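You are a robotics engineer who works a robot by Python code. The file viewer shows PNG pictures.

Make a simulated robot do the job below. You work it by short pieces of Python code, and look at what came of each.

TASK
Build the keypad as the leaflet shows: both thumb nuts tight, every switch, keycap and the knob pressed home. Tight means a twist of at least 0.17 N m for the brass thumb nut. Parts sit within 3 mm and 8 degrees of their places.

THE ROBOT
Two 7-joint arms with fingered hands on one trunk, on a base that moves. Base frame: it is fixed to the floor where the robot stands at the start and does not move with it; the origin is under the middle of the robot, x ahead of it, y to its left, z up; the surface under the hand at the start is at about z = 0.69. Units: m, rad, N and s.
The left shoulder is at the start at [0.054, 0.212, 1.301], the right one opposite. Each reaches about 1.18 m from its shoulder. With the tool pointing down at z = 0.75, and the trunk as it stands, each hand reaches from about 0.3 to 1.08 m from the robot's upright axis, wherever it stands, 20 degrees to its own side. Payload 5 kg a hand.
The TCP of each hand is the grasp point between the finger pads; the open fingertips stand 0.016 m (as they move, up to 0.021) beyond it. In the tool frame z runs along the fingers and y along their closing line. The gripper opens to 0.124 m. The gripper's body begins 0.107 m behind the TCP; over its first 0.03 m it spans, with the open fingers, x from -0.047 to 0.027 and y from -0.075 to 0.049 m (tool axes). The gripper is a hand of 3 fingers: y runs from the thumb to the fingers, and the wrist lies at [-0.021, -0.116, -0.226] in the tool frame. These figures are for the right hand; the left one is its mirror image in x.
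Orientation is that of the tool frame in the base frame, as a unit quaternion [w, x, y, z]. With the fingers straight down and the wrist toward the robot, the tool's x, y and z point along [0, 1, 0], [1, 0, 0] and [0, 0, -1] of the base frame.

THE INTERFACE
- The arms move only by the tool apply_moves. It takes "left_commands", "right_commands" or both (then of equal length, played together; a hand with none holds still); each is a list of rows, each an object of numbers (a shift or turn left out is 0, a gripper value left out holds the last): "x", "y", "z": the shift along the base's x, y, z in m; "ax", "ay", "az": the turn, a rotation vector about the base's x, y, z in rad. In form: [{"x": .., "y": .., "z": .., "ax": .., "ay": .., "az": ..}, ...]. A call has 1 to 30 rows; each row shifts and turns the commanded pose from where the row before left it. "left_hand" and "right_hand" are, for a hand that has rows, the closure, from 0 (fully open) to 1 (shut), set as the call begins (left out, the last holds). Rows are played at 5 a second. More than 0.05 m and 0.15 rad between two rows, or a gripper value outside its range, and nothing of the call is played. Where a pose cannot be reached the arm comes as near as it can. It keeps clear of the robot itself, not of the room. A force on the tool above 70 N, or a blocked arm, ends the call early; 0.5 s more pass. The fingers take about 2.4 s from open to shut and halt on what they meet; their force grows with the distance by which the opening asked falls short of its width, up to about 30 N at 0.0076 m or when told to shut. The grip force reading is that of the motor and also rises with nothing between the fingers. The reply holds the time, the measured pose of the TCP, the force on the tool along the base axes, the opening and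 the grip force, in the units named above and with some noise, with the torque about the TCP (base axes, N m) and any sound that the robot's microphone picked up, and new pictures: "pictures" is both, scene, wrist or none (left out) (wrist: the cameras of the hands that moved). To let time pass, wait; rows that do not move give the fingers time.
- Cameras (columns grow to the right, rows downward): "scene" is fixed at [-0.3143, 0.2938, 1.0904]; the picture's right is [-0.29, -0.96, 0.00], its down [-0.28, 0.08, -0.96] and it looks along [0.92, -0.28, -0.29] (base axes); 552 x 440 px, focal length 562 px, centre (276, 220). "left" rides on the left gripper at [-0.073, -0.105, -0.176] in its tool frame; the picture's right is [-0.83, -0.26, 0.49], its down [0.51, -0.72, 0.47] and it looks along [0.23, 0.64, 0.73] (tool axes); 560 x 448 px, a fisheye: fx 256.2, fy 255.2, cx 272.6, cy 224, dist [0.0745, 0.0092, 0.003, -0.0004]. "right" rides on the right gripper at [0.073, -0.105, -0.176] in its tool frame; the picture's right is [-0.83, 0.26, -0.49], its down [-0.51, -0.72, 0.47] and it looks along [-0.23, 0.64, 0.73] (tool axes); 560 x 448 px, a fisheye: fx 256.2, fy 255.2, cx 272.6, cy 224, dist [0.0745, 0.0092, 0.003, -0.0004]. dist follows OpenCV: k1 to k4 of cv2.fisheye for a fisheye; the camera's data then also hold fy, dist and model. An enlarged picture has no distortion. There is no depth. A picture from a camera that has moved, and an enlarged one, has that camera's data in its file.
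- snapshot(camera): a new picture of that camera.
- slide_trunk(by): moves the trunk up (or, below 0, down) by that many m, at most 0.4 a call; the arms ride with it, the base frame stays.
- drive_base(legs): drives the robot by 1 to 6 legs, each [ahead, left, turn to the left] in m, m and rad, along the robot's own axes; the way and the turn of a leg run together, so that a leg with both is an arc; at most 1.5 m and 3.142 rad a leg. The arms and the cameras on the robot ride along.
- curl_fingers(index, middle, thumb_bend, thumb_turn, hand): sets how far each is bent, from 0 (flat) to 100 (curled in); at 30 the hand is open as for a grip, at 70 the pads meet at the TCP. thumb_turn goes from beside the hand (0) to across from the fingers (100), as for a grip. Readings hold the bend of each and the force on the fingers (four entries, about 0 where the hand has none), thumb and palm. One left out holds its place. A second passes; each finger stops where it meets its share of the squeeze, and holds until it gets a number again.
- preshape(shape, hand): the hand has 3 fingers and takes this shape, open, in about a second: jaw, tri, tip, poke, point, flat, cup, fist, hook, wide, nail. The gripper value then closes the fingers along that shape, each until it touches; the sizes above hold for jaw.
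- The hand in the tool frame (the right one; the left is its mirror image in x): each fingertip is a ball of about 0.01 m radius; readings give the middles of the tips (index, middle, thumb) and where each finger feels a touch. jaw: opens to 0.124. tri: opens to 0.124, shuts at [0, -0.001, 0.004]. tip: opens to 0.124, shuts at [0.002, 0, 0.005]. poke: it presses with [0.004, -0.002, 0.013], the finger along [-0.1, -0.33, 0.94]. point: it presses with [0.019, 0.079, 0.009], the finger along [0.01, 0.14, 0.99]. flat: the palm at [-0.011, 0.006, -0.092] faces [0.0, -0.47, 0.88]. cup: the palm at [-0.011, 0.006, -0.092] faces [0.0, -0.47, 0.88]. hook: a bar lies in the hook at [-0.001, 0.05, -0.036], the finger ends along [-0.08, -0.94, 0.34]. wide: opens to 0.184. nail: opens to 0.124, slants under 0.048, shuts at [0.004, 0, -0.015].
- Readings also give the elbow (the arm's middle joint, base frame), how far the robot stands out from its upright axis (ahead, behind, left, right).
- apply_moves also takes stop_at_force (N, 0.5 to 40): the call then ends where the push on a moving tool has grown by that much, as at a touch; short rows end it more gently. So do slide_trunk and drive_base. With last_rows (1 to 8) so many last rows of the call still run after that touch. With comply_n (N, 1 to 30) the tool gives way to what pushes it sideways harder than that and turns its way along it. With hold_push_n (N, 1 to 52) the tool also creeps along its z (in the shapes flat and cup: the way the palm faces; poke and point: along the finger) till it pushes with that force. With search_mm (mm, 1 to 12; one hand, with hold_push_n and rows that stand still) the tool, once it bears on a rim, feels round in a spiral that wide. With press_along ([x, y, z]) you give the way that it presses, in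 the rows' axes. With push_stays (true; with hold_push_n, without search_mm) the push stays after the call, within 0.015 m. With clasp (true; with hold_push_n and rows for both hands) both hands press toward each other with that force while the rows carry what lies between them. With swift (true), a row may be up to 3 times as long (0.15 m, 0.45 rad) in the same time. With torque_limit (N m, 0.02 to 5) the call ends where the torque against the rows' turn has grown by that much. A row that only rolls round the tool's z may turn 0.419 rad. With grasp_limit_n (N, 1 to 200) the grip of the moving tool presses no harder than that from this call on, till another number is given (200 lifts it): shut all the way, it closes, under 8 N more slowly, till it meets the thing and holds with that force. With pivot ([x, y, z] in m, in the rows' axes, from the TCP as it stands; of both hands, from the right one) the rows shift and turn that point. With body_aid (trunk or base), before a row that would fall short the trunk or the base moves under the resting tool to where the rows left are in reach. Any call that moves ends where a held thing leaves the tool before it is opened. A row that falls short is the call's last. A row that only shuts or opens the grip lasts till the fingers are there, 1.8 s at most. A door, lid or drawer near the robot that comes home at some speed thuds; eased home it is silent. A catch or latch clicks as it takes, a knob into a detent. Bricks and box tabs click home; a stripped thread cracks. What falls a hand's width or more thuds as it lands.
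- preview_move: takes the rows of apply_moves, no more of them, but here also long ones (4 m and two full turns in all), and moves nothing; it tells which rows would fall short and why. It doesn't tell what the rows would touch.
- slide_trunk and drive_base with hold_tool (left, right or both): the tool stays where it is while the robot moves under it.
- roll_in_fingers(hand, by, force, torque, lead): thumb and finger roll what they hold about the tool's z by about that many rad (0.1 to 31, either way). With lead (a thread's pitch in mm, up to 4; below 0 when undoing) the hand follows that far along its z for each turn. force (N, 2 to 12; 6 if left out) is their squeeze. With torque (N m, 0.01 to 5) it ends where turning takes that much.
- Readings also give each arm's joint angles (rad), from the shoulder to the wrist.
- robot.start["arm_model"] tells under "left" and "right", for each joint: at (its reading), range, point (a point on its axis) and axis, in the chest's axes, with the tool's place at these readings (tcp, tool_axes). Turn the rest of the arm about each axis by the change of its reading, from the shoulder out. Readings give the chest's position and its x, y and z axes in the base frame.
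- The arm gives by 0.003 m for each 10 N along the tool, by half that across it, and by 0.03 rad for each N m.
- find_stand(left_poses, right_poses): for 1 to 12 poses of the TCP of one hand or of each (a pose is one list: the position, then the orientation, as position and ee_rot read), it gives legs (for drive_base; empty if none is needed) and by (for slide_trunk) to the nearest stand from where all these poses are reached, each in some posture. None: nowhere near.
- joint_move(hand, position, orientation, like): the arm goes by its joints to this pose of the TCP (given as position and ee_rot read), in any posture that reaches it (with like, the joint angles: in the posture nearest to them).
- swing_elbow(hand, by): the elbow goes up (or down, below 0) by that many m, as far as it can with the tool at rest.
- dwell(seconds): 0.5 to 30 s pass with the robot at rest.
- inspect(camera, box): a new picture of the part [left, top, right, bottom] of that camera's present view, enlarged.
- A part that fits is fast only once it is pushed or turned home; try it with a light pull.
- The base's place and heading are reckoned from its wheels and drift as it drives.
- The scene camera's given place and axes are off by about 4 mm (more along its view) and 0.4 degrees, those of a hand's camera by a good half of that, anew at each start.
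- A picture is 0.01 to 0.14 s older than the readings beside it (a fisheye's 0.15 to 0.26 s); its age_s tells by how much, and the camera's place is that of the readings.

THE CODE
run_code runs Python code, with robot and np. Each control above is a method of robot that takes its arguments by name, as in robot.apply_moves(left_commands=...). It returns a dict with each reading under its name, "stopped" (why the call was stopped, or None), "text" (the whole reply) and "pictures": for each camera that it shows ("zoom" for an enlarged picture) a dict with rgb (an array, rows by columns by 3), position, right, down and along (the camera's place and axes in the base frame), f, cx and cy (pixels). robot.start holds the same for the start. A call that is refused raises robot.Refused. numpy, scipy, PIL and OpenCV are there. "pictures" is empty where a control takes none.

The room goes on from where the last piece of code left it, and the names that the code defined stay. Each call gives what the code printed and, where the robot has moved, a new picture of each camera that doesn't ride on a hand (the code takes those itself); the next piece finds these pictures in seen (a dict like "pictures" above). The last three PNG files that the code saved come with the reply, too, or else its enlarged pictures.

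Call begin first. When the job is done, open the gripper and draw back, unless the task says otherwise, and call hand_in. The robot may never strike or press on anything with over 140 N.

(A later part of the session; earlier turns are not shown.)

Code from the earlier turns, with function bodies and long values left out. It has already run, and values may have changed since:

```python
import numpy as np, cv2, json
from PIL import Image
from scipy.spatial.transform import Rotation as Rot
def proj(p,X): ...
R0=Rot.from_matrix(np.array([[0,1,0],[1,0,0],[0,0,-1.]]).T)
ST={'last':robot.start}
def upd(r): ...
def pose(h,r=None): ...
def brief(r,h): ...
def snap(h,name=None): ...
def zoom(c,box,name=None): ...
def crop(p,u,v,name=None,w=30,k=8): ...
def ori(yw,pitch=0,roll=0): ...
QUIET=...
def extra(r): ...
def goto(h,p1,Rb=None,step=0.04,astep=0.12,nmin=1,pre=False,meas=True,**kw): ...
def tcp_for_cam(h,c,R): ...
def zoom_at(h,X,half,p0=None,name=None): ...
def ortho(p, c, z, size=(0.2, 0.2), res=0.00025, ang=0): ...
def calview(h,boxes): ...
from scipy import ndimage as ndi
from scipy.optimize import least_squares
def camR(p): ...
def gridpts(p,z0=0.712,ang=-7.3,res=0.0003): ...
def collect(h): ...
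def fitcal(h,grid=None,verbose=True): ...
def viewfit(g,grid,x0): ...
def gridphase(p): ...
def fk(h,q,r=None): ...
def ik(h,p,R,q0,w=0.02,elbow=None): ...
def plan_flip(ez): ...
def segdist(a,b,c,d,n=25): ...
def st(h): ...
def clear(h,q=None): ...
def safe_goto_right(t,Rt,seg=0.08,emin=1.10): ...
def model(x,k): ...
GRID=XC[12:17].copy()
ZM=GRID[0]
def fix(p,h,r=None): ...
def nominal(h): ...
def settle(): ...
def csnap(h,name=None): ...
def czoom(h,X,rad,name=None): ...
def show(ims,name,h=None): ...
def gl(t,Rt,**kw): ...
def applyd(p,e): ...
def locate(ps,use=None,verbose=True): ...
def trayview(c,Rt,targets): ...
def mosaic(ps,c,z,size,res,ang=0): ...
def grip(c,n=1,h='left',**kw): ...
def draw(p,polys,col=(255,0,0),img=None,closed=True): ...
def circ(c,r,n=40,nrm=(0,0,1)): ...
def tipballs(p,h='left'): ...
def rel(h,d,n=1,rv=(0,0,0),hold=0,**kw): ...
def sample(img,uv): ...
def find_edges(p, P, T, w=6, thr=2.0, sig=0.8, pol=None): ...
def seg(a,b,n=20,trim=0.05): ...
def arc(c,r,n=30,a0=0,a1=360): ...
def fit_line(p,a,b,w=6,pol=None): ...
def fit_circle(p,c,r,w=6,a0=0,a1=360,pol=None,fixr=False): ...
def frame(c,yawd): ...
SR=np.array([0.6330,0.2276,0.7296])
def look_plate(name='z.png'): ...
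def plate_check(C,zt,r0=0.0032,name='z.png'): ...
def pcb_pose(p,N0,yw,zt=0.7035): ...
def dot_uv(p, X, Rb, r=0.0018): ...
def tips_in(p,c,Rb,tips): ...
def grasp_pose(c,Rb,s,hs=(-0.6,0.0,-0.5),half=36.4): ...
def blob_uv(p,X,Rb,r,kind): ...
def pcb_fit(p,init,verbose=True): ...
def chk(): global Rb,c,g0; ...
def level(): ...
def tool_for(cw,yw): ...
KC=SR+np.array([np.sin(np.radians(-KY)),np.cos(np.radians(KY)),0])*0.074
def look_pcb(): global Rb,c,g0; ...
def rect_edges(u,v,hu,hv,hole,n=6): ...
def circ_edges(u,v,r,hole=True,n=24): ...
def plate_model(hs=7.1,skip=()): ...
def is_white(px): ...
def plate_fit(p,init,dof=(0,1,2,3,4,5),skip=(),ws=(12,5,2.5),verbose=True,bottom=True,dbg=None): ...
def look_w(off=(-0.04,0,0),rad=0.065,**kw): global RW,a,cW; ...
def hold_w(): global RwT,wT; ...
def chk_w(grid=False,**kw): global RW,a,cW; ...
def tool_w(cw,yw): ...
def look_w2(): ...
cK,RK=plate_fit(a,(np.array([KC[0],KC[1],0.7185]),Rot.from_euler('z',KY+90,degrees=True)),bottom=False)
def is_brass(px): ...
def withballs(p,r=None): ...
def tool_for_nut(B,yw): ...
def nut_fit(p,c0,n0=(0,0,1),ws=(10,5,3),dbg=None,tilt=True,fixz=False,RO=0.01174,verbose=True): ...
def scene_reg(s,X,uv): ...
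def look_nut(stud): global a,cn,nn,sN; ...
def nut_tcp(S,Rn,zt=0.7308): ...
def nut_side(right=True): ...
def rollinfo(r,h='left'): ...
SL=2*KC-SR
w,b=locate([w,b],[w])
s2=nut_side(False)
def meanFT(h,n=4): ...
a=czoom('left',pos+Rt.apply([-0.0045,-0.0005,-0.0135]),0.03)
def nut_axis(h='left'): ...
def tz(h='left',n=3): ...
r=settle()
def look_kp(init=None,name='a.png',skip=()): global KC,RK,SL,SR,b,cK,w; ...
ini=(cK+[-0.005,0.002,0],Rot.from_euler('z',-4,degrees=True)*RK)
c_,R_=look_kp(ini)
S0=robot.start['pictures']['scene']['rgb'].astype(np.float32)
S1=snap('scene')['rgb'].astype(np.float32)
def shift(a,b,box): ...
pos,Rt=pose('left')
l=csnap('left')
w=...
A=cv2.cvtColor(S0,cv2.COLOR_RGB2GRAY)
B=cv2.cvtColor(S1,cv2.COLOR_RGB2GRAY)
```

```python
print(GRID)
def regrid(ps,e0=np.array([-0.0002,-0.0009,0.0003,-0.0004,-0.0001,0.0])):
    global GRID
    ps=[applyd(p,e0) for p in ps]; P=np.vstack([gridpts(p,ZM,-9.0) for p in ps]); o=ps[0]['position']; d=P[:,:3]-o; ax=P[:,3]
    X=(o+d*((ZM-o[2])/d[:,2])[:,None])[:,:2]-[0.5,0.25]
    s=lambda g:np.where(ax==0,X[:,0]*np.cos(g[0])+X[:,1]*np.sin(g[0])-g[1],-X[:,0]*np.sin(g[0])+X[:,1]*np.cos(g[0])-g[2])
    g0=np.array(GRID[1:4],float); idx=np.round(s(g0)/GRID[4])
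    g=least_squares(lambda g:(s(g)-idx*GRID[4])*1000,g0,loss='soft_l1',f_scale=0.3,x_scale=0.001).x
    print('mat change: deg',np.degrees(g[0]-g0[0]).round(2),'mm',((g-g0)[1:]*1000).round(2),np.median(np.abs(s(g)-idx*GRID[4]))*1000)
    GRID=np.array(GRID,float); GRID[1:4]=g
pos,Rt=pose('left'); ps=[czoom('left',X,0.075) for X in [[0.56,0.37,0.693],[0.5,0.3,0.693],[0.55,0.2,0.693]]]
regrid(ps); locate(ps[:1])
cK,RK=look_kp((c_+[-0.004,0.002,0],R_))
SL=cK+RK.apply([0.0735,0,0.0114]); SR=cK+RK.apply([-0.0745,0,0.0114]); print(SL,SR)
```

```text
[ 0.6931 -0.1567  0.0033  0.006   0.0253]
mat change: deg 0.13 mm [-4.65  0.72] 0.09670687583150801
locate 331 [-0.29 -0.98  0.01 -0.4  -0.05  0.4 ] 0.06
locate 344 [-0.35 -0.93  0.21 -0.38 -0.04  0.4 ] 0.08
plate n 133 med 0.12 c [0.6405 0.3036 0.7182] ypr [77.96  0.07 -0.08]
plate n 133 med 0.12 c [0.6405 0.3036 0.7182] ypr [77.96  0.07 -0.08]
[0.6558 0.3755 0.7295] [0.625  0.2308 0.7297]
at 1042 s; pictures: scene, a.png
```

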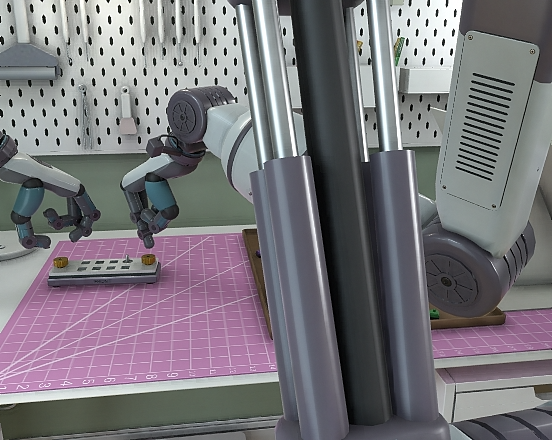

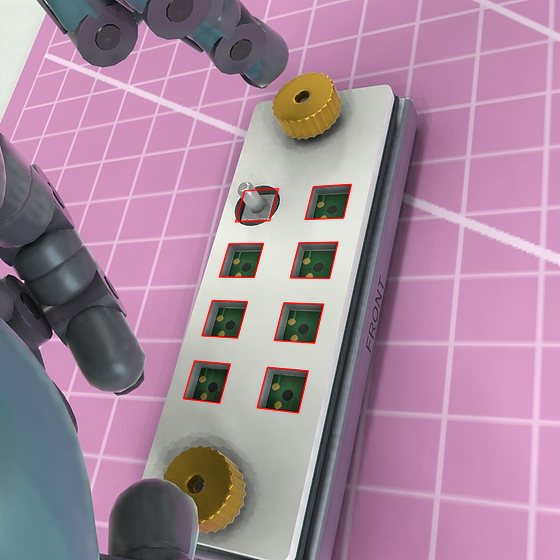

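```python
def teeth(p,c,N=24,verbose=False):
    # phase of the knurl on the side wall that faces the camera (deg, base frame, modulo one tooth)
    v=p['position']-c; a0=np.arctan2(v[1],v[0]); th=a0+np.radians(np.arange(-75,75,0.25))
    img=p['rgb'].astype(np.float32); P=np.stack([np.cos(th)*0.0116,np.sin(th)*0.0116,0*th],1)+c
    col=np.mean([sample(img,proj(p,P-[0,0,dz])) for dz in(0.002,0.003,0.004,0.005)],0); ok=is_brass(col); ok=ndi.binary_erosion(ndi.binary_closing(ok,iterations=6),iterations=8)
    g=np.log(col[:,0]+5); m=ndi.gaussian_filter1d(g*ok,30)/np.maximum(ndi.gaussian_filter1d(ok*1.0,30),1e-3); g=(g-m)*ok
    if verbose: print([(n,round(abs((g*np.exp(-1j*n*th)).sum()),1)) for n in range(18,33,2)],ok.sum())
    z=(g*np.exp(-1j*N*th)).sum(); return -np.degrees(np.angle(z))/N,abs(z)
def nut_state(S,verbose=False):
    global a
    pos,Rt=pose('left'); a=czoom('left',S,0.028); b=czoom('left',cK,0.075); withballs(a); D=[]
    c_,R_=plate_fit(b,(cK,RK),dof=(0,1,5),bottom=False,verbose=False)
    u=0.0735 if S[1]>0.3 else -0.0745
    cn,nn=nut_fit(a,c_+R_.apply([u,0,0.014]),dbg=D,tilt=False,fixz=True,verbose=False)
    ph,amp=teeth(a,cn,verbose=verbose); yk=R_.as_euler('ZYX',degrees=True)[0]
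    return cn,ph,amp,yk,c_,R_
Rg=ori(-55); r=grip(0.74,1)
t=SL-Rg.apply([-0.0042,-0.0008,0]); t[2]=0.7145
r=goto('left',t+[0,0,0.02],Rg,step=0.01,astep=0.08); r=goto('left',t,Rg,step=0.005); r=settle(); brief(r,'left')
o=nut_state(SL,True); print(o[:4],pose('left')[1].inv().apply(o[0]-pose('left')[0])); show([a],'z.png')
```

```text
left t 1045.7 p [0.6602 0.3776 0.7134] rv [ -0.1  -0.1 -54.5] F [-0.4, -0.2, 0.9] T [-0.01, 0.02, 0.0] gap 0.0325 gf 0.0 stop None
[(18, np.float64(2.9)), (20, np.float64(1.8)), (22, np.float64(7.3)), (24, np.float64(11.0)), (26, np.float64(10.2)), (28, np.float64(6.0)), (30, np.float64(1.1)), (32, np.float64(1.7))] 346
(array([0.6554, 0.3766, 0.7321]), np.float64(-2.7587870785368245), np.float64(11.022615509724782), np.float64(78.21396756012591)) [-0.0045 -0.0019 -0.0187]
at 1047 s; pictures: scene, z.png
```

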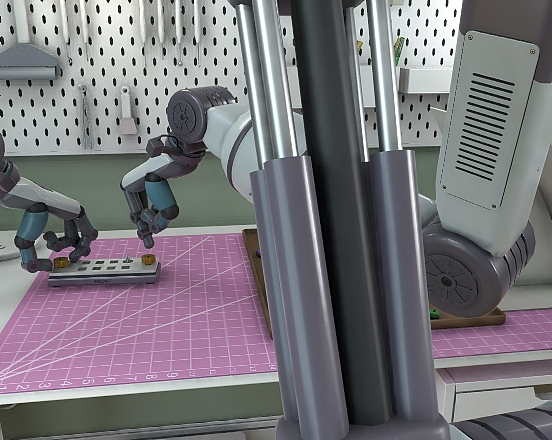

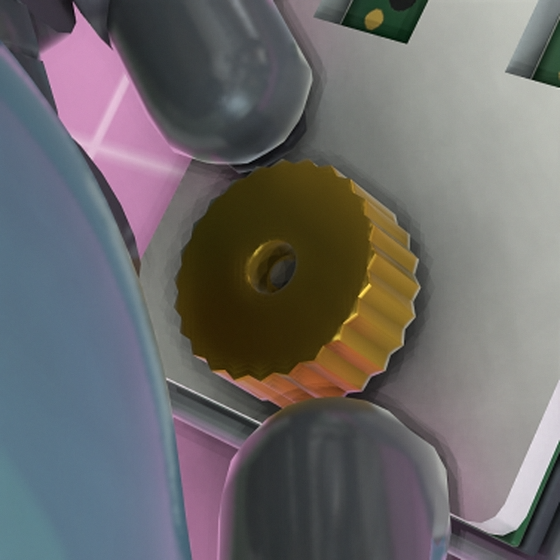

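```python
def teeth(p,c,N=24,verbose=False):
    v=p['position']-c; a0=np.arctan2(v[1],v[0]); th=a0+np.radians(np.arange(-180,180,0.5)); img=p['rgb'].astype(np.float32)
    near=np.cos(th-a0)>0; rr=np.arange(0.0106,0.0130,0.00005)
    P=np.stack([np.cos(th)[:,None]*rr,np.sin(th)[:,None]*rr,np.where(near,-0.0098,-0.0002)[:,None]+0*rr],-1)+c
    col=sample(img,proj(p,P.reshape(-1,3))).reshape(len(th),len(rr),3); f=(col[...,0]-col[...,2])/(col[...,0]+col[...,2]+1)
    m=np.clip((f-0.12)/0.35,0,1); rad=rr[0]+m.sum(1)*0.00005
    ok=(m[:,0]>0.9)&(m[:,-1]<0.3)&(np.abs(np.cos(th-a0))>0.25)
    for tb in p.get('balls',[]):
        C=proj(p,circ(tb.mean(0),0.0112,nrm=tb.mean(0)-p['position'])).astype(np.float32); uv=proj(p,P[:,25])
        ok&=np.array([cv2.pointPolygonTest(C,(float(q[0]),float(q[1])),False)<0 for q in uv])
    mm=ndi.gaussian_filter1d(rad*ok,16,mode='wrap')/np.maximum(ndi.gaussian_filter1d(ok*1.0,16,mode='wrap'),1e-3); g=(rad-mm)*ok*1000
    if verbose: print([(n,float(round(abs((g*np.exp(-1j*n*th)).sum()),1))) for n in range(20,30)],ok.sum())
    z=(g*np.exp(-1j*N*th)).sum(); return -np.degrees(np.angle(z))/N,abs(z)
print(teeth(a,o[0],verbose=True))
r=rel('left',Rg.apply([0,-0.0008,0]),1)
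r=grip(1.0,8,grasp_limit_n=10); print(r['left_finger forces'],r.get('left_touch'),r['left_fingertips'],r['left_mean force'],r['left_grasp_force'])
def rep(S=None):
    F,T=tz(); r=ST['last']; o=nut_state(SL if S is None else S)
    print('yaw %.1f'%np.degrees((pose('left')[1]*R0.inv()).as_rotvec())[2],F.round(1),'Tz %.3f'%T,'teeth %.1f (%.0f) kp %.2f'%(o[1],o[2],o[3]),r['left_finger forces'][0],r['left_finger forces'][4],[np.round(np.array(q)*1000,1).tolist() for q in r['left_touch'] if q],[round(q[0]*1000,1) for q in r['left_fingertips']]); return T
rep(); ims=[a['rgb'][::2,::2]]
for k in range(4):
    r=rel('left',[0,0,0],1,rv=[0,0,-np.radians(4)],pivot=list(nut_axis())); print('  just after',r['left_ft_torque'])
    T=rep(); ims.append(a['rgb'][::2,::2])
    if abs(T)>0.2: break
show(ims,'z.png')
```

```text
[(20, 4.9), (21, 11.3), (22, 20.7), (23, 4.4), (24, 43.7), (25, 12.9), (26, 14.2), (27, 21.0), (28, 5.5), (29, 6.8)] 534
(np.float64(-1.896074744907308), np.float64(43.6769229042493))
[8.1, 0.0, 0.0, 0.1, 6.2, 0.0] [[-0.0051, 0.0102, -0.0142], None, [-0.0028, -0.0118, -0.0166]] [[-0.0062, 0.0131, -0.0134], [0.0122, -0.0028, -0.0713], [-0.0031, -0.0176, -0.0169]] [0.65, -1.78, 1.97] 9.5
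yaw -54.5 [ 0.2 -3.7  2.5] Tz 0.004 teeth -4.5 (28) kp 78.02 9.6 5.2 [[-4.7, 10.0, -14.1], [-2.7, -12.5, -16.7]] [-5.6, 12.2, -3.3]
  just after [0.12, -0.08, 0.07]
yaw -58.6 [-0.2 -3.8  2.5] Tz -0.024 teeth 6.8 (26) kp 77.77 8.7 4.6 [[-4.7, 9.9, -13.9], [-2.7, -12.0, -17.3]] [-6.2, 12.2, -3.0]
  just after [0.07, 0.03, 0.05]
yaw -62.6 [ 0.3 -3.4  1.4] Tz 0.026 teeth 2.9 (27) kp 77.79 10.1 6.1 [[-4.0, 10.5, -13.8], [-2.6, -10.8, -17.3]] [-6.3, 12.2, -3.2]
  just after [0.13, -0.07, 0.04]
yaw -66.7 [-0.7 -3.4  2.9] Tz 0.016 teeth -1.7 (24) kp 77.84 10.4 6.7 [[-4.9, 9.2, -13.8], [-2.4, -11.9, -16.0]] [-6.1, 12.2, -3.1]
  just after [0.03, 0.0, 0.06]
yaw -70.8 [-1.  -3.   2.7] Tz 0.023 teeth -5.4 (24) kp 77.67 9.4 6.0 [[-5.0, 10.7, -14.2], [-2.4, -12.1, -17.0]] [-6.1, 12.2, -3.0]
at 1063 s; pictures: scene, z.png
```

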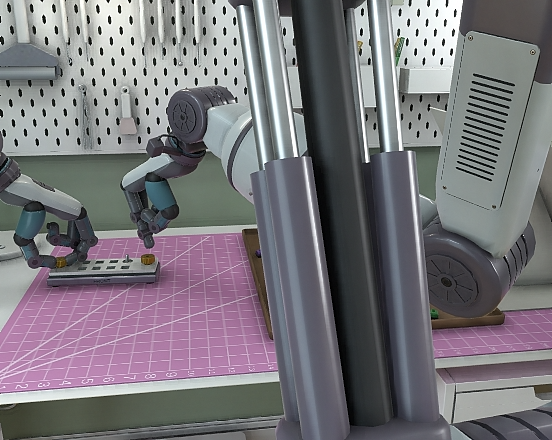

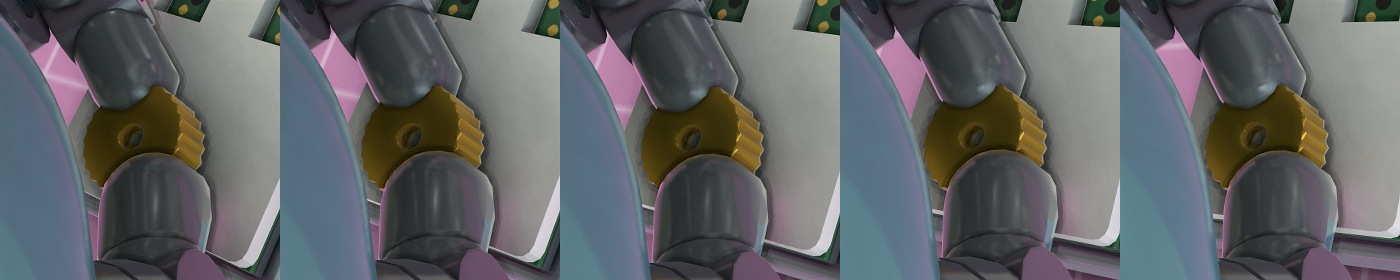

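```python
print(QUIET)
r=rel('left',[0,-0.001,0.0005],1,hold=1); rep()
r=rel('left',[0,0,0],4,rv=[0,0,-np.radians(20)],pivot=list(nut_axis()),torque_limit=0.07); print(r['text'][:900]); print(r['text'][-300:])
rep()
```

```text
('time_s', 'left_', 'right_', 'trunk travel', 'robot x', 'stands out', 'chest', 'right joints allow', 'left joints allow', 'stops so far')
yaw -70.7 [-0.9 -2.2  2.3] Tz -0.011 teeth -6.1 (24) kp 77.81 6.5 7.0 [[-5.7, 9.3, -13.5], [-3.4, -13.2, -16.5]] [-6.3, 12.2, -3.0]
time_s: 1066.5
left_position: [0.6581, 0.3741, 0.7129]
left_ee_rot: [0.001, 1.0, -0.006, 0.001]
left_wrist_force: [-3.6, 0.4, 0.7]
left_ft_torque: [-0.01, -0.09, 0.04]
left_finger_gap: 0.009
left_grasp_force: 9.6
left_shape: nail
left_bend: [74.0, 100.0, 50.0, 100.0]
left_finger forces: [7.8, 0.0, 0.0, 0.0, 9.3, 0.0]
left_fingertips: [[-0.0062, 0.0122, -0.0152], [0.0122, -0.0028, -0.0713], [-0.0044, -0.0181, -0.0169]]
left_touch: [[-0.0046, 0.0089, -0.0143], -, [-0.0032, -0.0127, -0.0173]]
left_joint angles: [1.117, 0.771, -1.107, 1.477, 1.634, -1.049, -1.185]
left_elbow: [0.3139, 0.717, 1.0449]
right_position: [0.6326, 0.2235, 0.7575]
right_ee_rot: [0.002, 0.463, 0.886, -0.001]
right_wrist_force: [1.0, 0.0, -0.4]
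right_ft_torque: [-0.01, 0.01, -0.05]
right_finger_gap: 0.0002
right_grasp_force: 0.0
right_shape: poke
right_bend: [71.0, 93.0, 100.0, 100.0]
right_finger forces: [0.0, 0.1, 0
z of: [2.269, -2.967]
trunk travel left (down, up): [-0.49, 0.074]
robot x, y, heading: [0.0021, 0.1938, -0.003]
stands out: [0.744, 0.26, 0.616, 0.38]
chest position: [0.0352, 0.1941, 1.3091]
chest axes: [[0.9335, -0.0003, -0.3586], [0.0003, 1.0, -0.0001], [0.3586, -0.0001, 0.9335]]
stops so far: 1
yaw -90.9 [-3.4  0.3  0.9] Tz 0.021 teeth 6.0 (11) kp 77.59 7.9 9.3 [[-4.2, 8.6, -14.8], [-3.2, -13.0, -17.1]] [-6.2, 12.2, -4.4]
at 1068 s; pictures: scene, 1362_zoom.png, 1367_zoom.png, 1368_zoom.png
```

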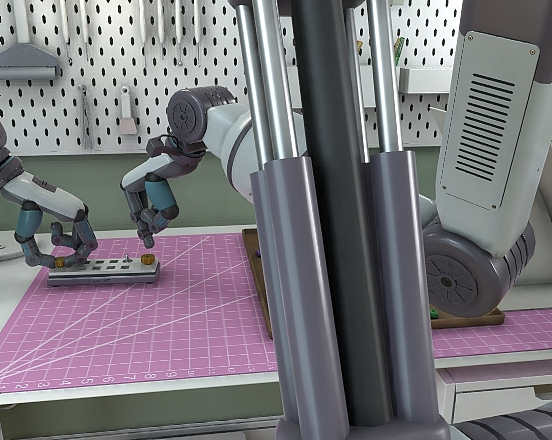

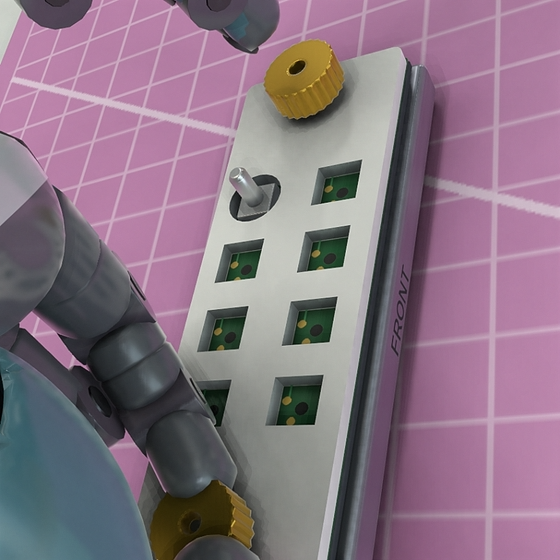

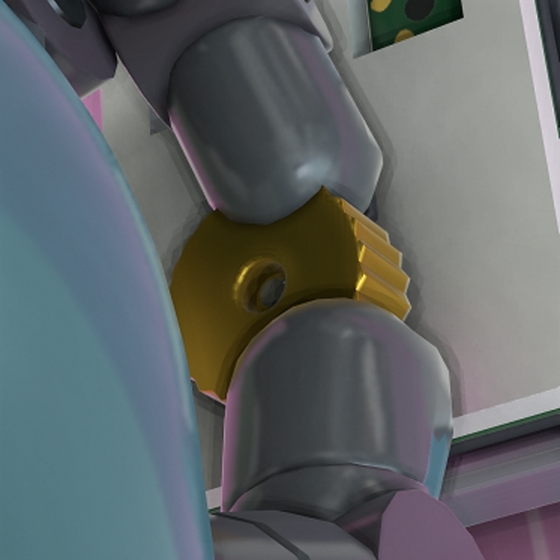

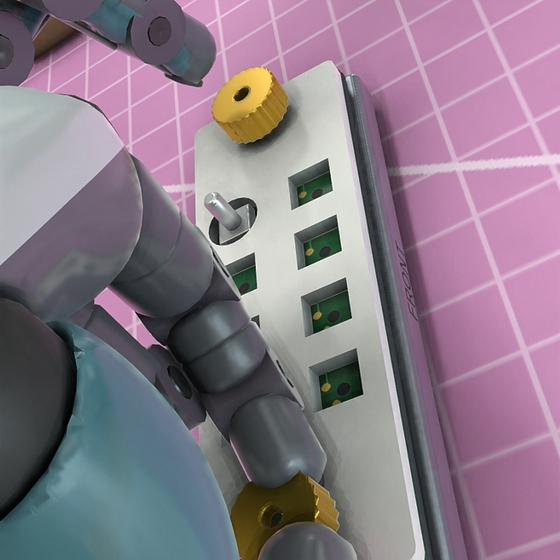

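```python
r=grip(0.74,7); r=settle(); print(r['left_fingertips']); o=nut_state(SL); print(o[:4])
sl=zoom('scene',[42,248,78,277]); sr=zoom('scene',[130,247,166,276]); show([sl,sr],'z.png'); show([s2,nut_side(False)],'a.png')
```

```text
[[-0.0035, 0.0256, -0.0147], [0.0119, -0.0051, -0.0571], [-0.0029, -0.0268, -0.0178]]
(array([0.6586, 0.3762, 0.7321]), np.float64(-7.47266448513984), np.float64(34.996447184136954), np.float64(77.51440435457839))
nut side: x 150.0..356.0 top 184.8 bottom 337.5
at 1075 s; pictures: scene, z.png, a.png
```

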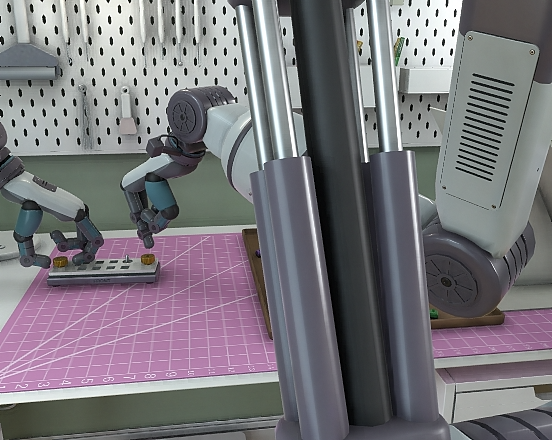

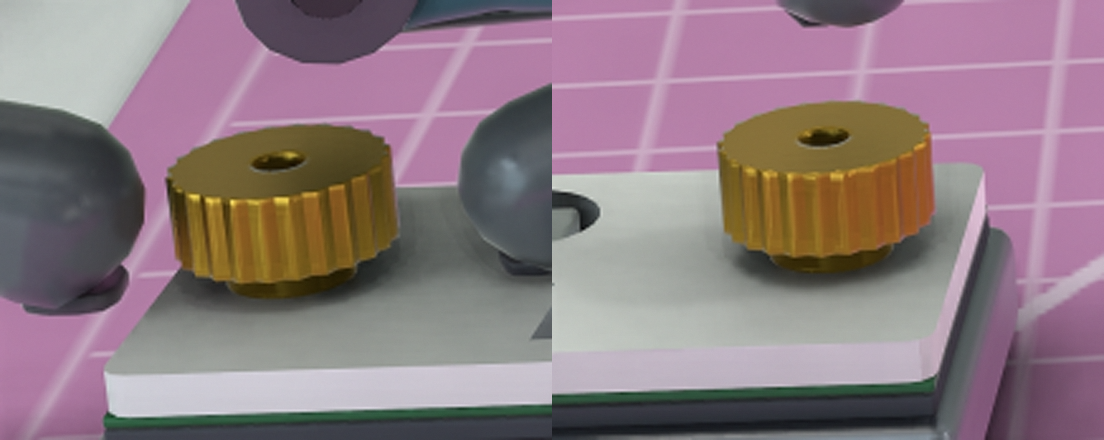

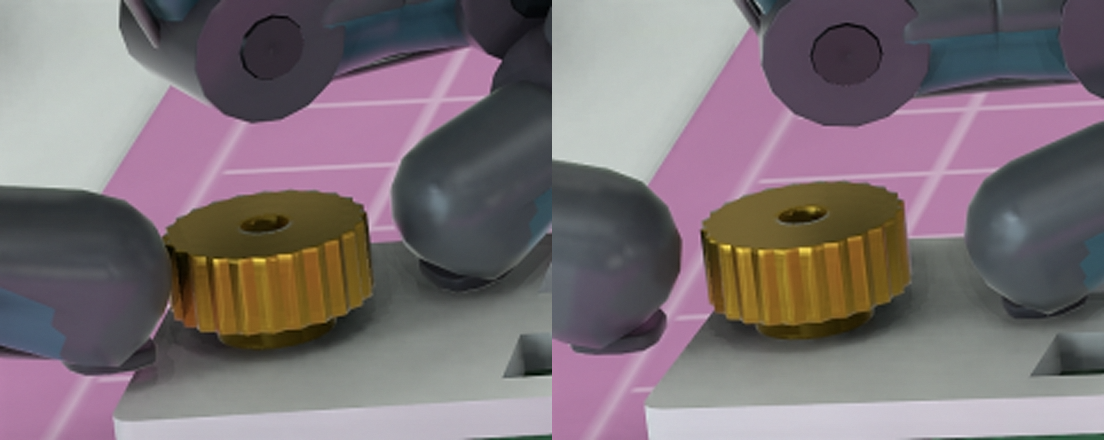

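```python
Rg=ori(-55); o=nut_state(SL); SL=o[0]-[0,0,0.0026]; cK,RK=o[4],o[5]
r=rel('left',[0,0,0.002],1)
t=SL-Rg.apply([-0.0042,-0.0008,0]); t[2]=0.7148
r=goto('left',t,Rg,step=0.002,astep=0.06); r=settle(); o=nut_state(SL); off=pose('left')[1].inv().apply(o[0]-pose('left')[0]); print(off,o[1])
r=rel('left',Rg.apply([off[0]+0.0042,off[1]+0.0008,0]),1,hold=1,grasp_limit_n=200)
r=upd(robot.roll_in_fingers(hand='left',by=2.5,force=4,torque=0.04)); rollinfo(r)
r=settle(); o=nut_state(SL); print(o[:4]); s4=nut_side(False); show([a,s4],'z.png')
```

```text
[-0.0041 -0.0038 -0.0174] -7.306604547337247
t 1098.2 [0.6613, 0.3792, 0.7145] F [1.08, -1.13, -0.06] gap 0.0289 stop None ['fingers rolled: 2.478', 'strokes: 6'] []
(array([0.6579, 0.3767, 0.7321]), np.float64(7.244578201865084), np.float64(53.50342010105805), np.float64(77.80198385360869))
nut side: x 149.0..356.0 top 185.2 bottom 338.3
at 1101 s; pictures: scene, z.png
```

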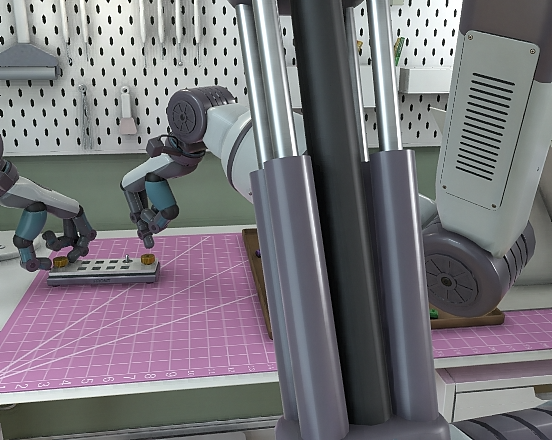

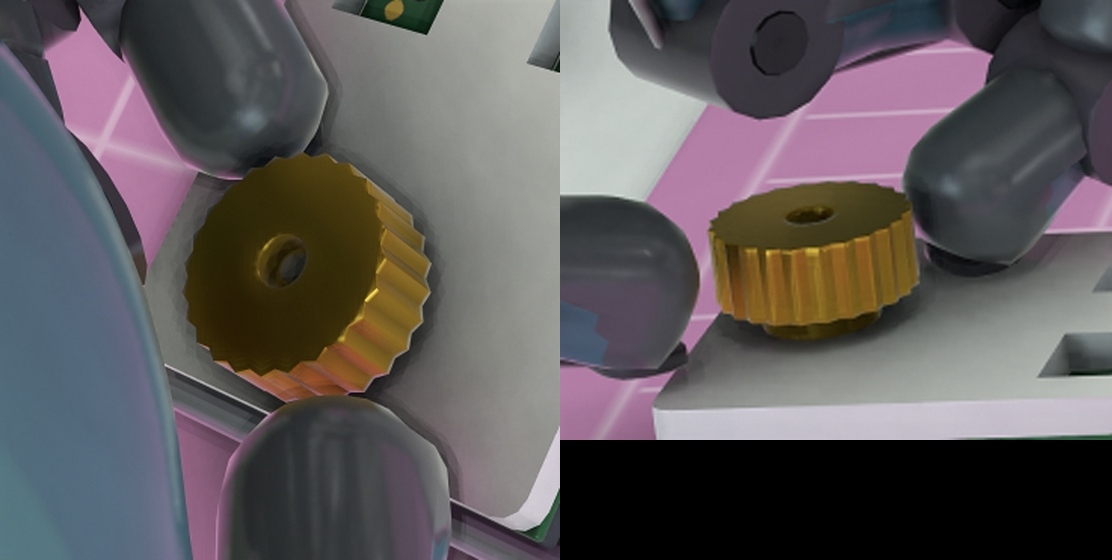

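```python
for by in [0.12,0.12,0.3]:
    r=upd(robot.roll_in_fingers(hand='left',by=by,force=4,torque=0.1)); rollinfo(r)
    r=settle(); o=nut_state(SL); print('teeth %.1f (%.0f) kp %.2f'%o[1:4],r['left_finger forces']); s4=nut_side(False)
show([a,s4],'z.png')
```

```text
t 1108.6 [0.6613, 0.379, 0.7146] F [0.62, -0.13, 0.23] gap 0.0251 stop None ['fingers rolled: 0.087', 'strokes: 1'] []
teeth 7.4 (45) kp 77.80 [0.0, 0.0, 0.0, 0.0, 0.0, 0.1]
nut side: x 149.0..356.0 top 185.3 bottom 338.4
t 1116.8 [0.6613, 0.3792, 0.7145] F [1.13, -1.21, 0.08] gap 0.0243 stop None ['fingers rolled: 0.105', 'strokes: 1'] []
teeth -7.0 (47) kp 77.74 [0.0, 0.0, 0.0, 0.0, 0.0, 0.0]
nut side: x 149.0..356.0 top 185.4 bottom 338.3
t 1124.2 [0.6613, 0.3791, 0.7145] F [0.6, -0.8, 0.07] gap 0.0256 stop None ['fingers rolled: 0.244', 'strokes: 2'] []
teeth -6.8 (45) kp 77.74 [0.1, 0.0, 0.1, 0.0, 0.0, 0.1]
nut side: x 149.0..356.0 top 185.4 bottom 338.3
at 1125 s; pictures: scene, z.png
```

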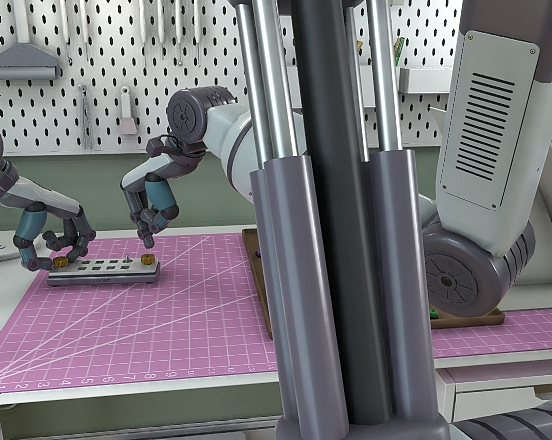

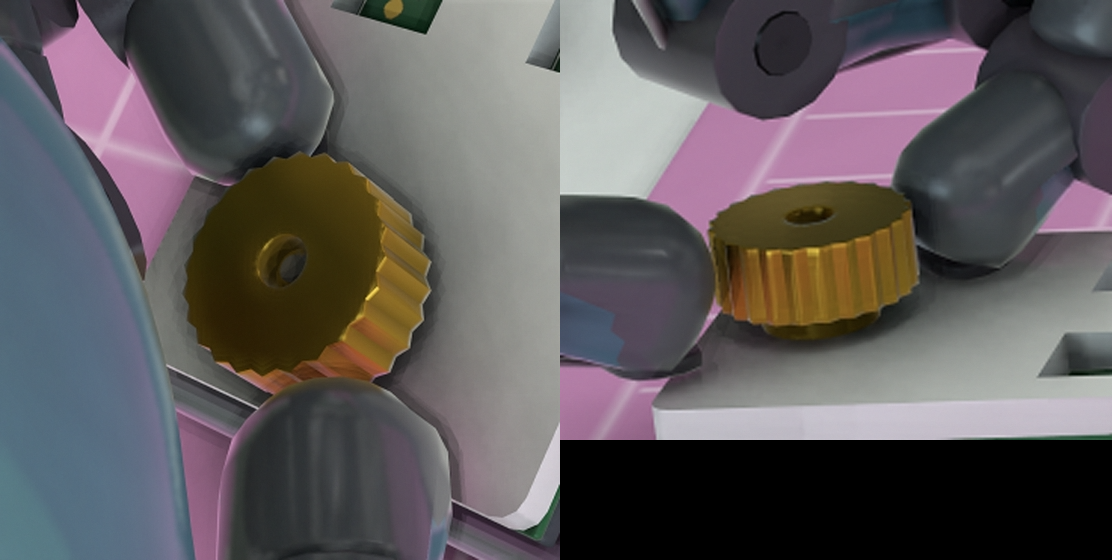

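```python
r=grip(0.70,2); r=rel('left',[0,0,0.05],4)
r=upd(robot.preshape(shape='tip',hand='left')); r=grip(0.55,6); r=settle(); print(r['left_fingertips'],r['left_finger_gap'])
r=grip(0.68,4); r=settle(); print(r['left_fingertips'],r['left_finger_gap'])
SL=o[0]-[0,0,0.0026]; cK,RK=o[4],o[5]
Rg=ori(-45); t=SL-Rg.apply([-0.0018,-0.0005,0]); t[2]=0.7365
r=goto('left',t+[0,0,0.015],Rg,step=0.01,astep=0.06); r=goto('left',t,Rg,step=0.004); r=settle(); brief(r,'left')
o=nut_state(SL); off=pose('left')[1].inv().apply(o[0]-pose('left')[0]); print(off,o[1:4]); s4=nut_side(False); show([a,s4],'z.png')
```

```text
[[0.0004, 0.0366, 0.0052], [0.0123, -0.0038, -0.0564], [-0.0004, -0.0397, 0.004]] 0.0554
[[-0.0013, 0.0293, 0.0053], [0.013, -0.0041, -0.0557], [-0.0005, -0.0312, 0.004]] 0.0405
left t 1136.5 p [0.6584 0.3789 0.7365] rv [  0.1   0.1 -45. ] F [-0.1, 0.0, -0.9] T [-0.03, 0.01, 0.01] gap 0.0405 gf 0.1 stop None
[-0.0025  0.0009  0.0044] (np.float64(-6.664585072665569), np.float64(56.677796703270246), np.float64(77.53701859263373))
nut side: x 149.0..356.0 top 185.3 bottom 338.4
at 1136 s; pictures: scene, z.png
```

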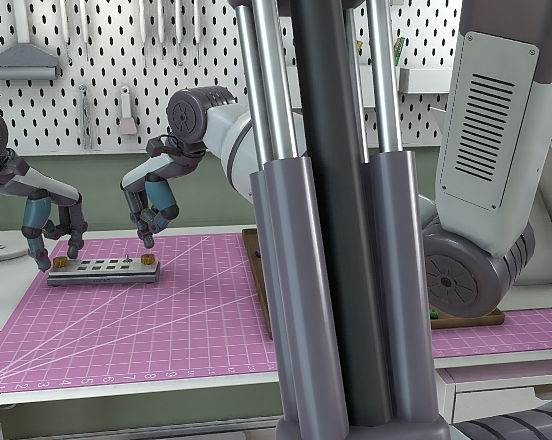

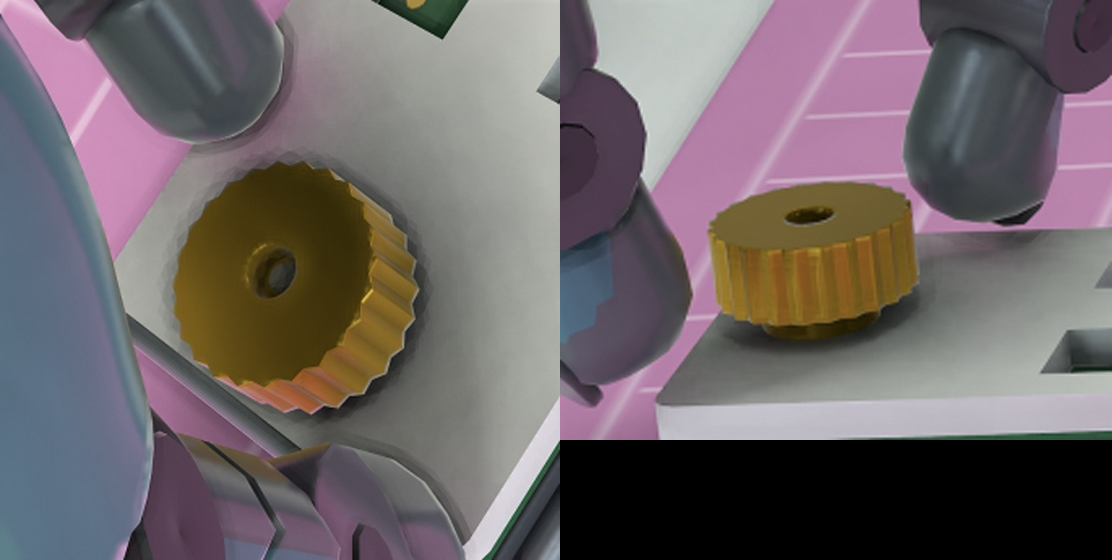

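```python
Rg=ori(-55); pos,_=pose('left'); t=o[0]-Rg.apply([-0.0015,-0.0008,0]); t[2]=0.7365
r=goto('left',t,Rg,step=0.002,astep=0.06); r=grip(0.76,3); print(r['left_fingertips'],r['left_finger_gap'])
for k in range(6):
    r=rel('left',[0,0,-0.0008],1,hold=3); print(r['left_position'],r['left_mean force'],r['left_finger forces'])
    if r['left_mean force'][2]>0.4: break
r=rel('left',[0,0,0.001],1,hold=3); print(r['left_position'],r['left_mean force'])
o=nut_state(SL); off=pose('left')[1].inv().apply(o[0]-pose('left')[0]); print(off,o[1:4]); 
r=grip(1.0,8,grasp_limit_n=6); print(r['left_finger forces'],r.get('left_touch'),r['left_fingertips'],r['left_mean force'],r['left_grasp_force'])
o=nut_state(SL); s4=nut_side(False); show([a,s4],'z.png')
```

```text
[[-0.0023, 0.0233, 0.0049], [0.012, -0.0044, -0.0571], [-0.0003, -0.0263, 0.0029]] 0.0315
[0.6592, 0.3766, 0.7349] [0.36, -0.12, 0.26] [0.0, 0.0, 0.0, 0.0, 0.2, 0.0]
[0.6597, 0.3749, 0.7341] [0.08, -0.47, 0.21] [0.4, 0.0, 0.0, 0.0, 0.0, 0.0]
[0.6605, 0.3761, 0.734] [-0.06, -0.09, 0.19] [0.0, 0.0, 0.0, 0.0, 0.0, 0.1]
[0.6595, 0.377, 0.7342] [1.0, 0.5, 2.32] [0.1, 0.0, 0.1, 0.1, 0.1, 0.0]
[0.6594, 0.377, 0.7345] [0.48, 0.24, 1.28]
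[-0.0016 -0.0017  0.0024] (np.float64(-6.352426049615787), np.float64(44.3614330212606), np.float64(77.6757088064289))
[6.9, 0.0, 0.0, 0.0, 4.4, 0.0] [[-0.0033, 0.0089, 0.0061], None, [-0.0009, -0.0127, 0.0038]] [[-0.0024, 0.0129, 0.0059], [0.0136, -0.005, -0.0701], [-0.0002, -0.0192, 0.0037]] [0.19, -1.04, 3.47] 6.5
nut side: x 186.0..355.0 top 184.2 bottom 336.6
at 1149 s; pictures: scene, z.png
```

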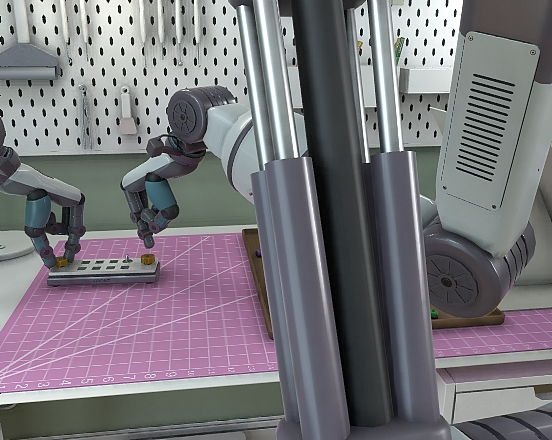

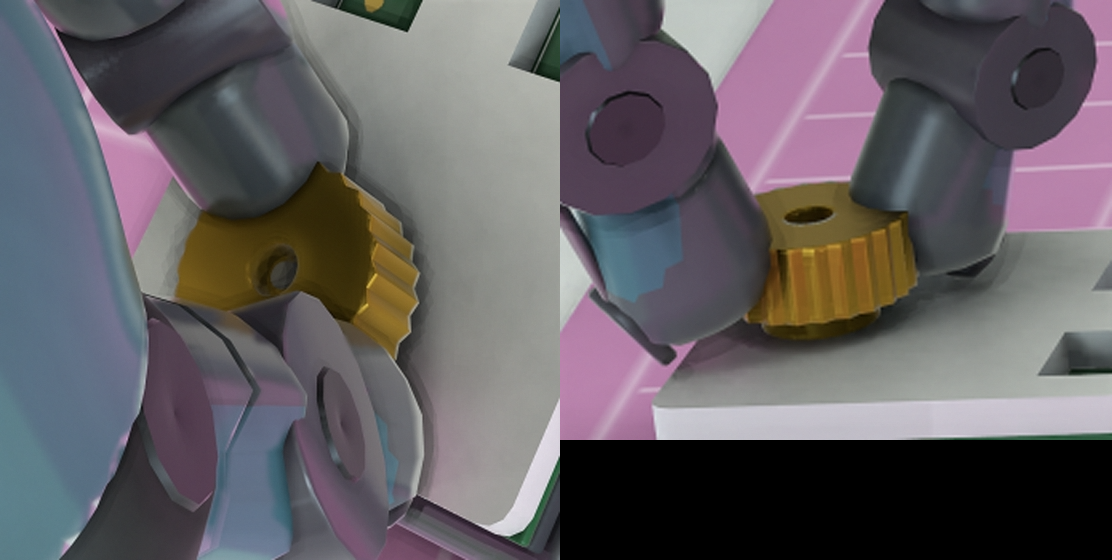

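```python
r=rel('left',[0,0,0.0008],1,hold=2); print(r['left_position'],r['left_mean force'])
for F in [12,20]:
    r=grip(1.0,6,grasp_limit_n=F); print(F,r['left_finger forces'],r.get('left_touch'),r['left_fingertips'],r['left_mean force'],r['left_grasp_force'])
o=nut_state(SL); print(o[1:4]); s4=nut_side(False); show([a,s4],'z.png')
```

```text
[0.6595, 0.376, 0.7359] [0.71, -2.06, 2.93]
12 [12.9, 0.0, 0.0, 0.1, 10.5, 0.0] [[-0.0029, 0.0093, 0.0062], None, [0.0007, -0.0129, 0.0029]] [[-0.0031, 0.0116, 0.0066], [0.0129, -0.0025, -0.0714], [0.0007, -0.0184, 0.0034]] [1.01, -2.21, 2.84] 12.0
20 [22.1, 0.1, 0.0, 0.1, 19.3, 0.0] [[-0.0029, 0.0088, 0.0064], None, [0.0035, -0.013, 0.0035]] [[-0.0029, 0.0108, 0.006], [0.0129, -0.0025, -0.0714], [0.0038, -0.0167, 0.0023]] [0.7, -2.21, 2.79] 19.8
(np.float64(-0.9367774525202125), np.float64(23.747617840361727), np.float64(77.29659994468946))
nut side: x 166.0..355.0 top 184.4 bottom 336.9
at 1152 s; pictures: scene, z.png
```

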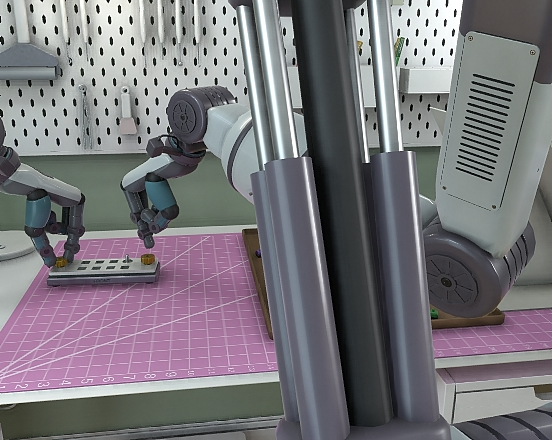

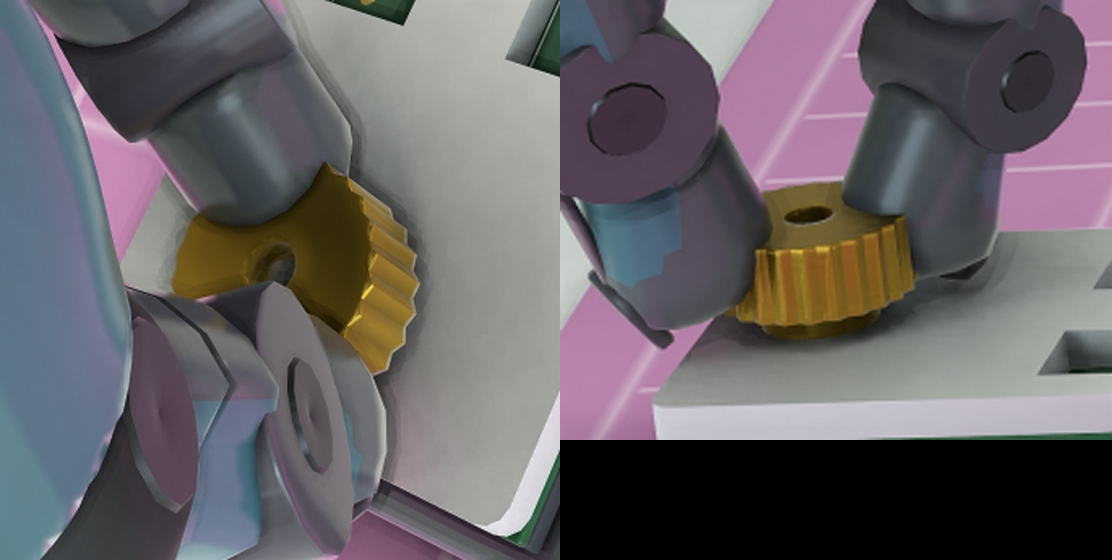

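```python
def nut_axis(h='left'):
    r=ST['last']; pos,Rt=pose(h); T=r.get(h+'_touch'); 
    if T and T[0] and T[2]: m=(np.array(T[0])+np.array(T[2]))/2
    else: T=np.array(r[h+'_fingertips']); m=(T[0]+T[2])/2
    return Rt.apply(m)
rep(); ims=[a['rgb'][::2,::2]]
for k in range(5):
    r=rel('left',[0,0,0],1,rv=[0,0,-np.radians(4)],pivot=list(nut_axis())); print('  just after',r['left_ft_torque'])
    T=rep(); ims.append(a['rgb'][::2,::2])
    if abs(T)>0.19: break
show(ims,'z.png')
```

```text
Traceback (most recent call last):
  File "code180", line 6, in <module>
    rep(); ims=[a['rgb'][::2,::2]]
    ~~~^^
  File "code172", line 19, in rep
    print('yaw %.1f'%np.degrees((pose('left')[1]*R0.inv()).as_rotvec())[2],F.round(1),'Tz %.3f'%T,'teeth %.1f (%.0f) kp %.2f'%(o[1],o[2],o[3]),r['left_finger forces'][0],r['left_finger forces'][4],[np.round(np.array(q)*1000,1).tolist() for q in r['left_touch'] if q],[round(q[0]*1000,1) for q in r['left_fingertips']]); return T
                                                                                                                                                                                                                                                     ~^^^^^^^^^^^^^^
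KeyError: 'left_touch'
at 1154 s; pictures: scene, 1446_zoom.png, 1447_zoom.png
```

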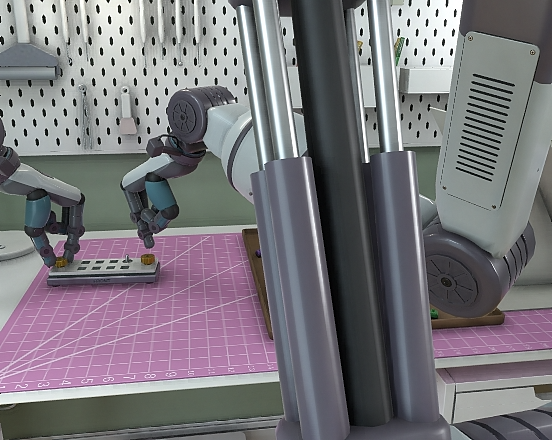

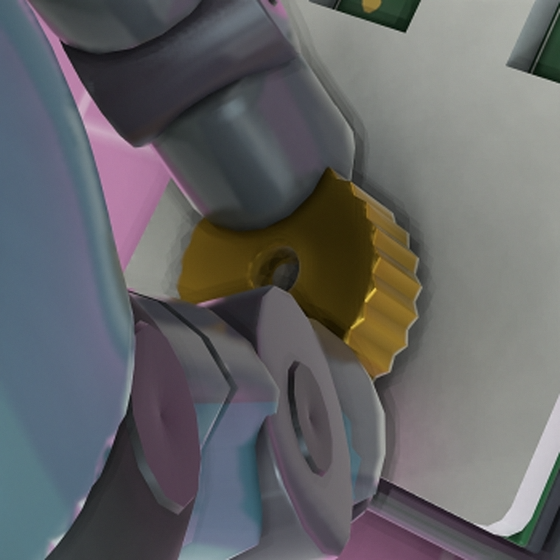

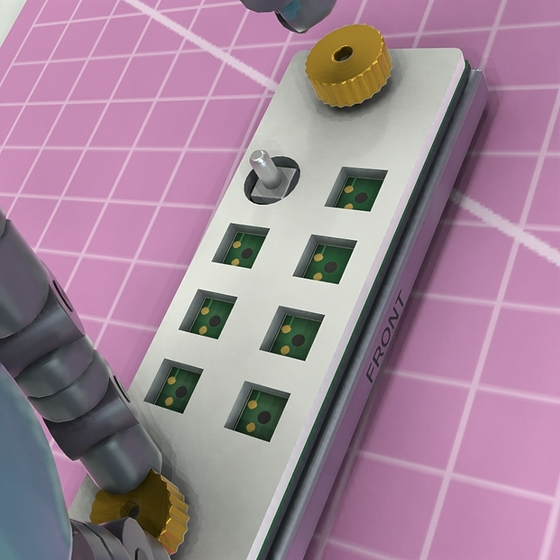

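```python
r=settle(); print(r['text'][:800])
```

```text
time_s: 1154.5
left_position: [0.6596, 0.3756, 0.7358]
left_ee_rot: [-0.001, 0.954, 0.301, 0.002]
left_wrist_force: [1.5, -3.5, 2.1]
left_mean force: [1.23, -3.1, 3.12]
left_ft_torque: [-0.08, 0.0, 0.0]
left_finger_gap: 0.0061
left_grasp_force: 20.0
left_shape: tip
left_bend: [67.0, 100.0, 66.0, 100.0]
left_finger forces: [22.6, 0.0, 0.1, 0.0, 18.7, 0.0]
left_fingertips: [[-0.0029, 0.0122, 0.006], [0.0129, -0.0025, -0.0714], [0.0038, -0.0167, 0.0023]]
left_touch: [[-0.0027, 0.009, 0.0057], -, [0.0036, -0.0123, 0.0044]]
left_joint angles: [1.058, 0.885, -1.112, 1.716, 1.189, -0.763, -0.293]
left_elbow: [0.276, 0.7571, 1.062]
right_position: [0.6327, 0.2231, 0.757]
right_ee_rot: [0.001, 0.463, 0.886, 0.0]
right_wrist_force: [-0.1, 0.2, 0.7]
right_mean force: [-0.13, -0.15, -0.15]
right_ft_to
at 1154 s; pictures: scene
```

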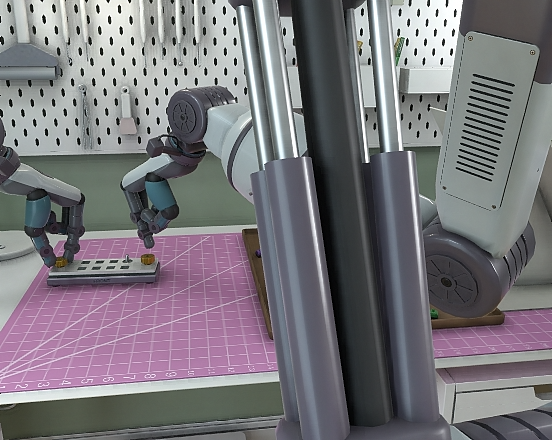

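```python
def rep(S=None):
    F,T=tz(); r=ST['last']; o=nut_state(SL if S is None else S)
    print('yaw %.1f'%np.degrees((pose('left')[1]*R0.inv()).as_rotvec())[2],F.round(1),'Tz %.3f'%T,'teeth %.1f (%.0f) kp %.2f'%(o[1],o[2],o[3]),r['left_finger forces'][0],r['left_finger forces'][4],[np.round(np.array(q)*1000,1).tolist() for q in r.get('left_touch',[]) if q],[np.round(np.array(q[:2])*1000,1).tolist() for q in r['left_fingertips'][::2]]); return T
def nut_axis(h='left'):
    pos,Rt=pose(h); return Rt.apply(NAX)
NAX=np.array([-0.001,-0.002,0.005])
r=rel('left',[0.0004,-0.001,0.0003],1)
rep(); ims=[a['rgb'][::2,::2]]
for k in range(5):
    r=rel('left',[0,0,0],1,rv=[0,0,-np.radians(4)],pivot=list(nut_axis())); print('  just after',r['left_ft_torque'])
    T=rep(); ims.append(a['rgb'][::2,::2])
    if abs(T)>0.19: break
show(ims,'z.png')
```

```text
yaw -55.1 [ 0.3 -1.4  3. ] Tz 0.041 teeth -4.5 (26) kp 77.14 23.2 20.3 [[-2.3, 8.3, 6.4], [4.5, -12.6, 2.4]] [[-3.0, 11.2], [4.5, -16.8]]
  just after [0.01, -0.04, 0.01]
yaw -58.9 [-0.5 -0.9  3.5] Tz -0.016 teeth -1.8 (21) kp 77.07 0.0 0.0 [] [[-3.0, 11.2], [2.2, -19.3]]
  just after [0.03, -0.06, 0.03]
yaw -62.6 [-0.4 -1.1  3.2] Tz 0.038 teeth -5.5 (19) kp 77.41 11.4 9.8 [[-1.6, 9.3, 6.6], [2.0, -12.6, 4.1]] [[-3.1, 12.1], [2.6, -17.7]]
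  just after [-0.02, -0.03, 0.04]
yaw -66.5 [0.9 1.  3.5] Tz 0.056 teeth -4.3 (20) kp 77.26 15.2 14.0 [[-4.3, 9.3, 6.7], [0.4, -12.9, 3.4]] [[-5.2, 12.2], [1.4, -16.6]]
  just after [0.38, 0.19, 0.05]
yaw -70.9 [-2.2  0.8  2.1] Tz 0.014 teeth -0.0 (0) kp 79.87 0.0 0.0 [] [[-4.7, -4.7], [5.6, -6.8]]
  ! stopped in row 1 (left hand): the held thing left the tool; the commanded pose is now the measured one
  just after [0.0, 0.0, 0.0]
yaw -71.4 [-2.   1.5  0.4] Tz 0.029 teeth -0.0 (0) kp 79.41 0.1 0.0 [] [[-4.7, -4.7], [5.8, -6.1]]
at 1169 s; pictures: scene, z.png
```

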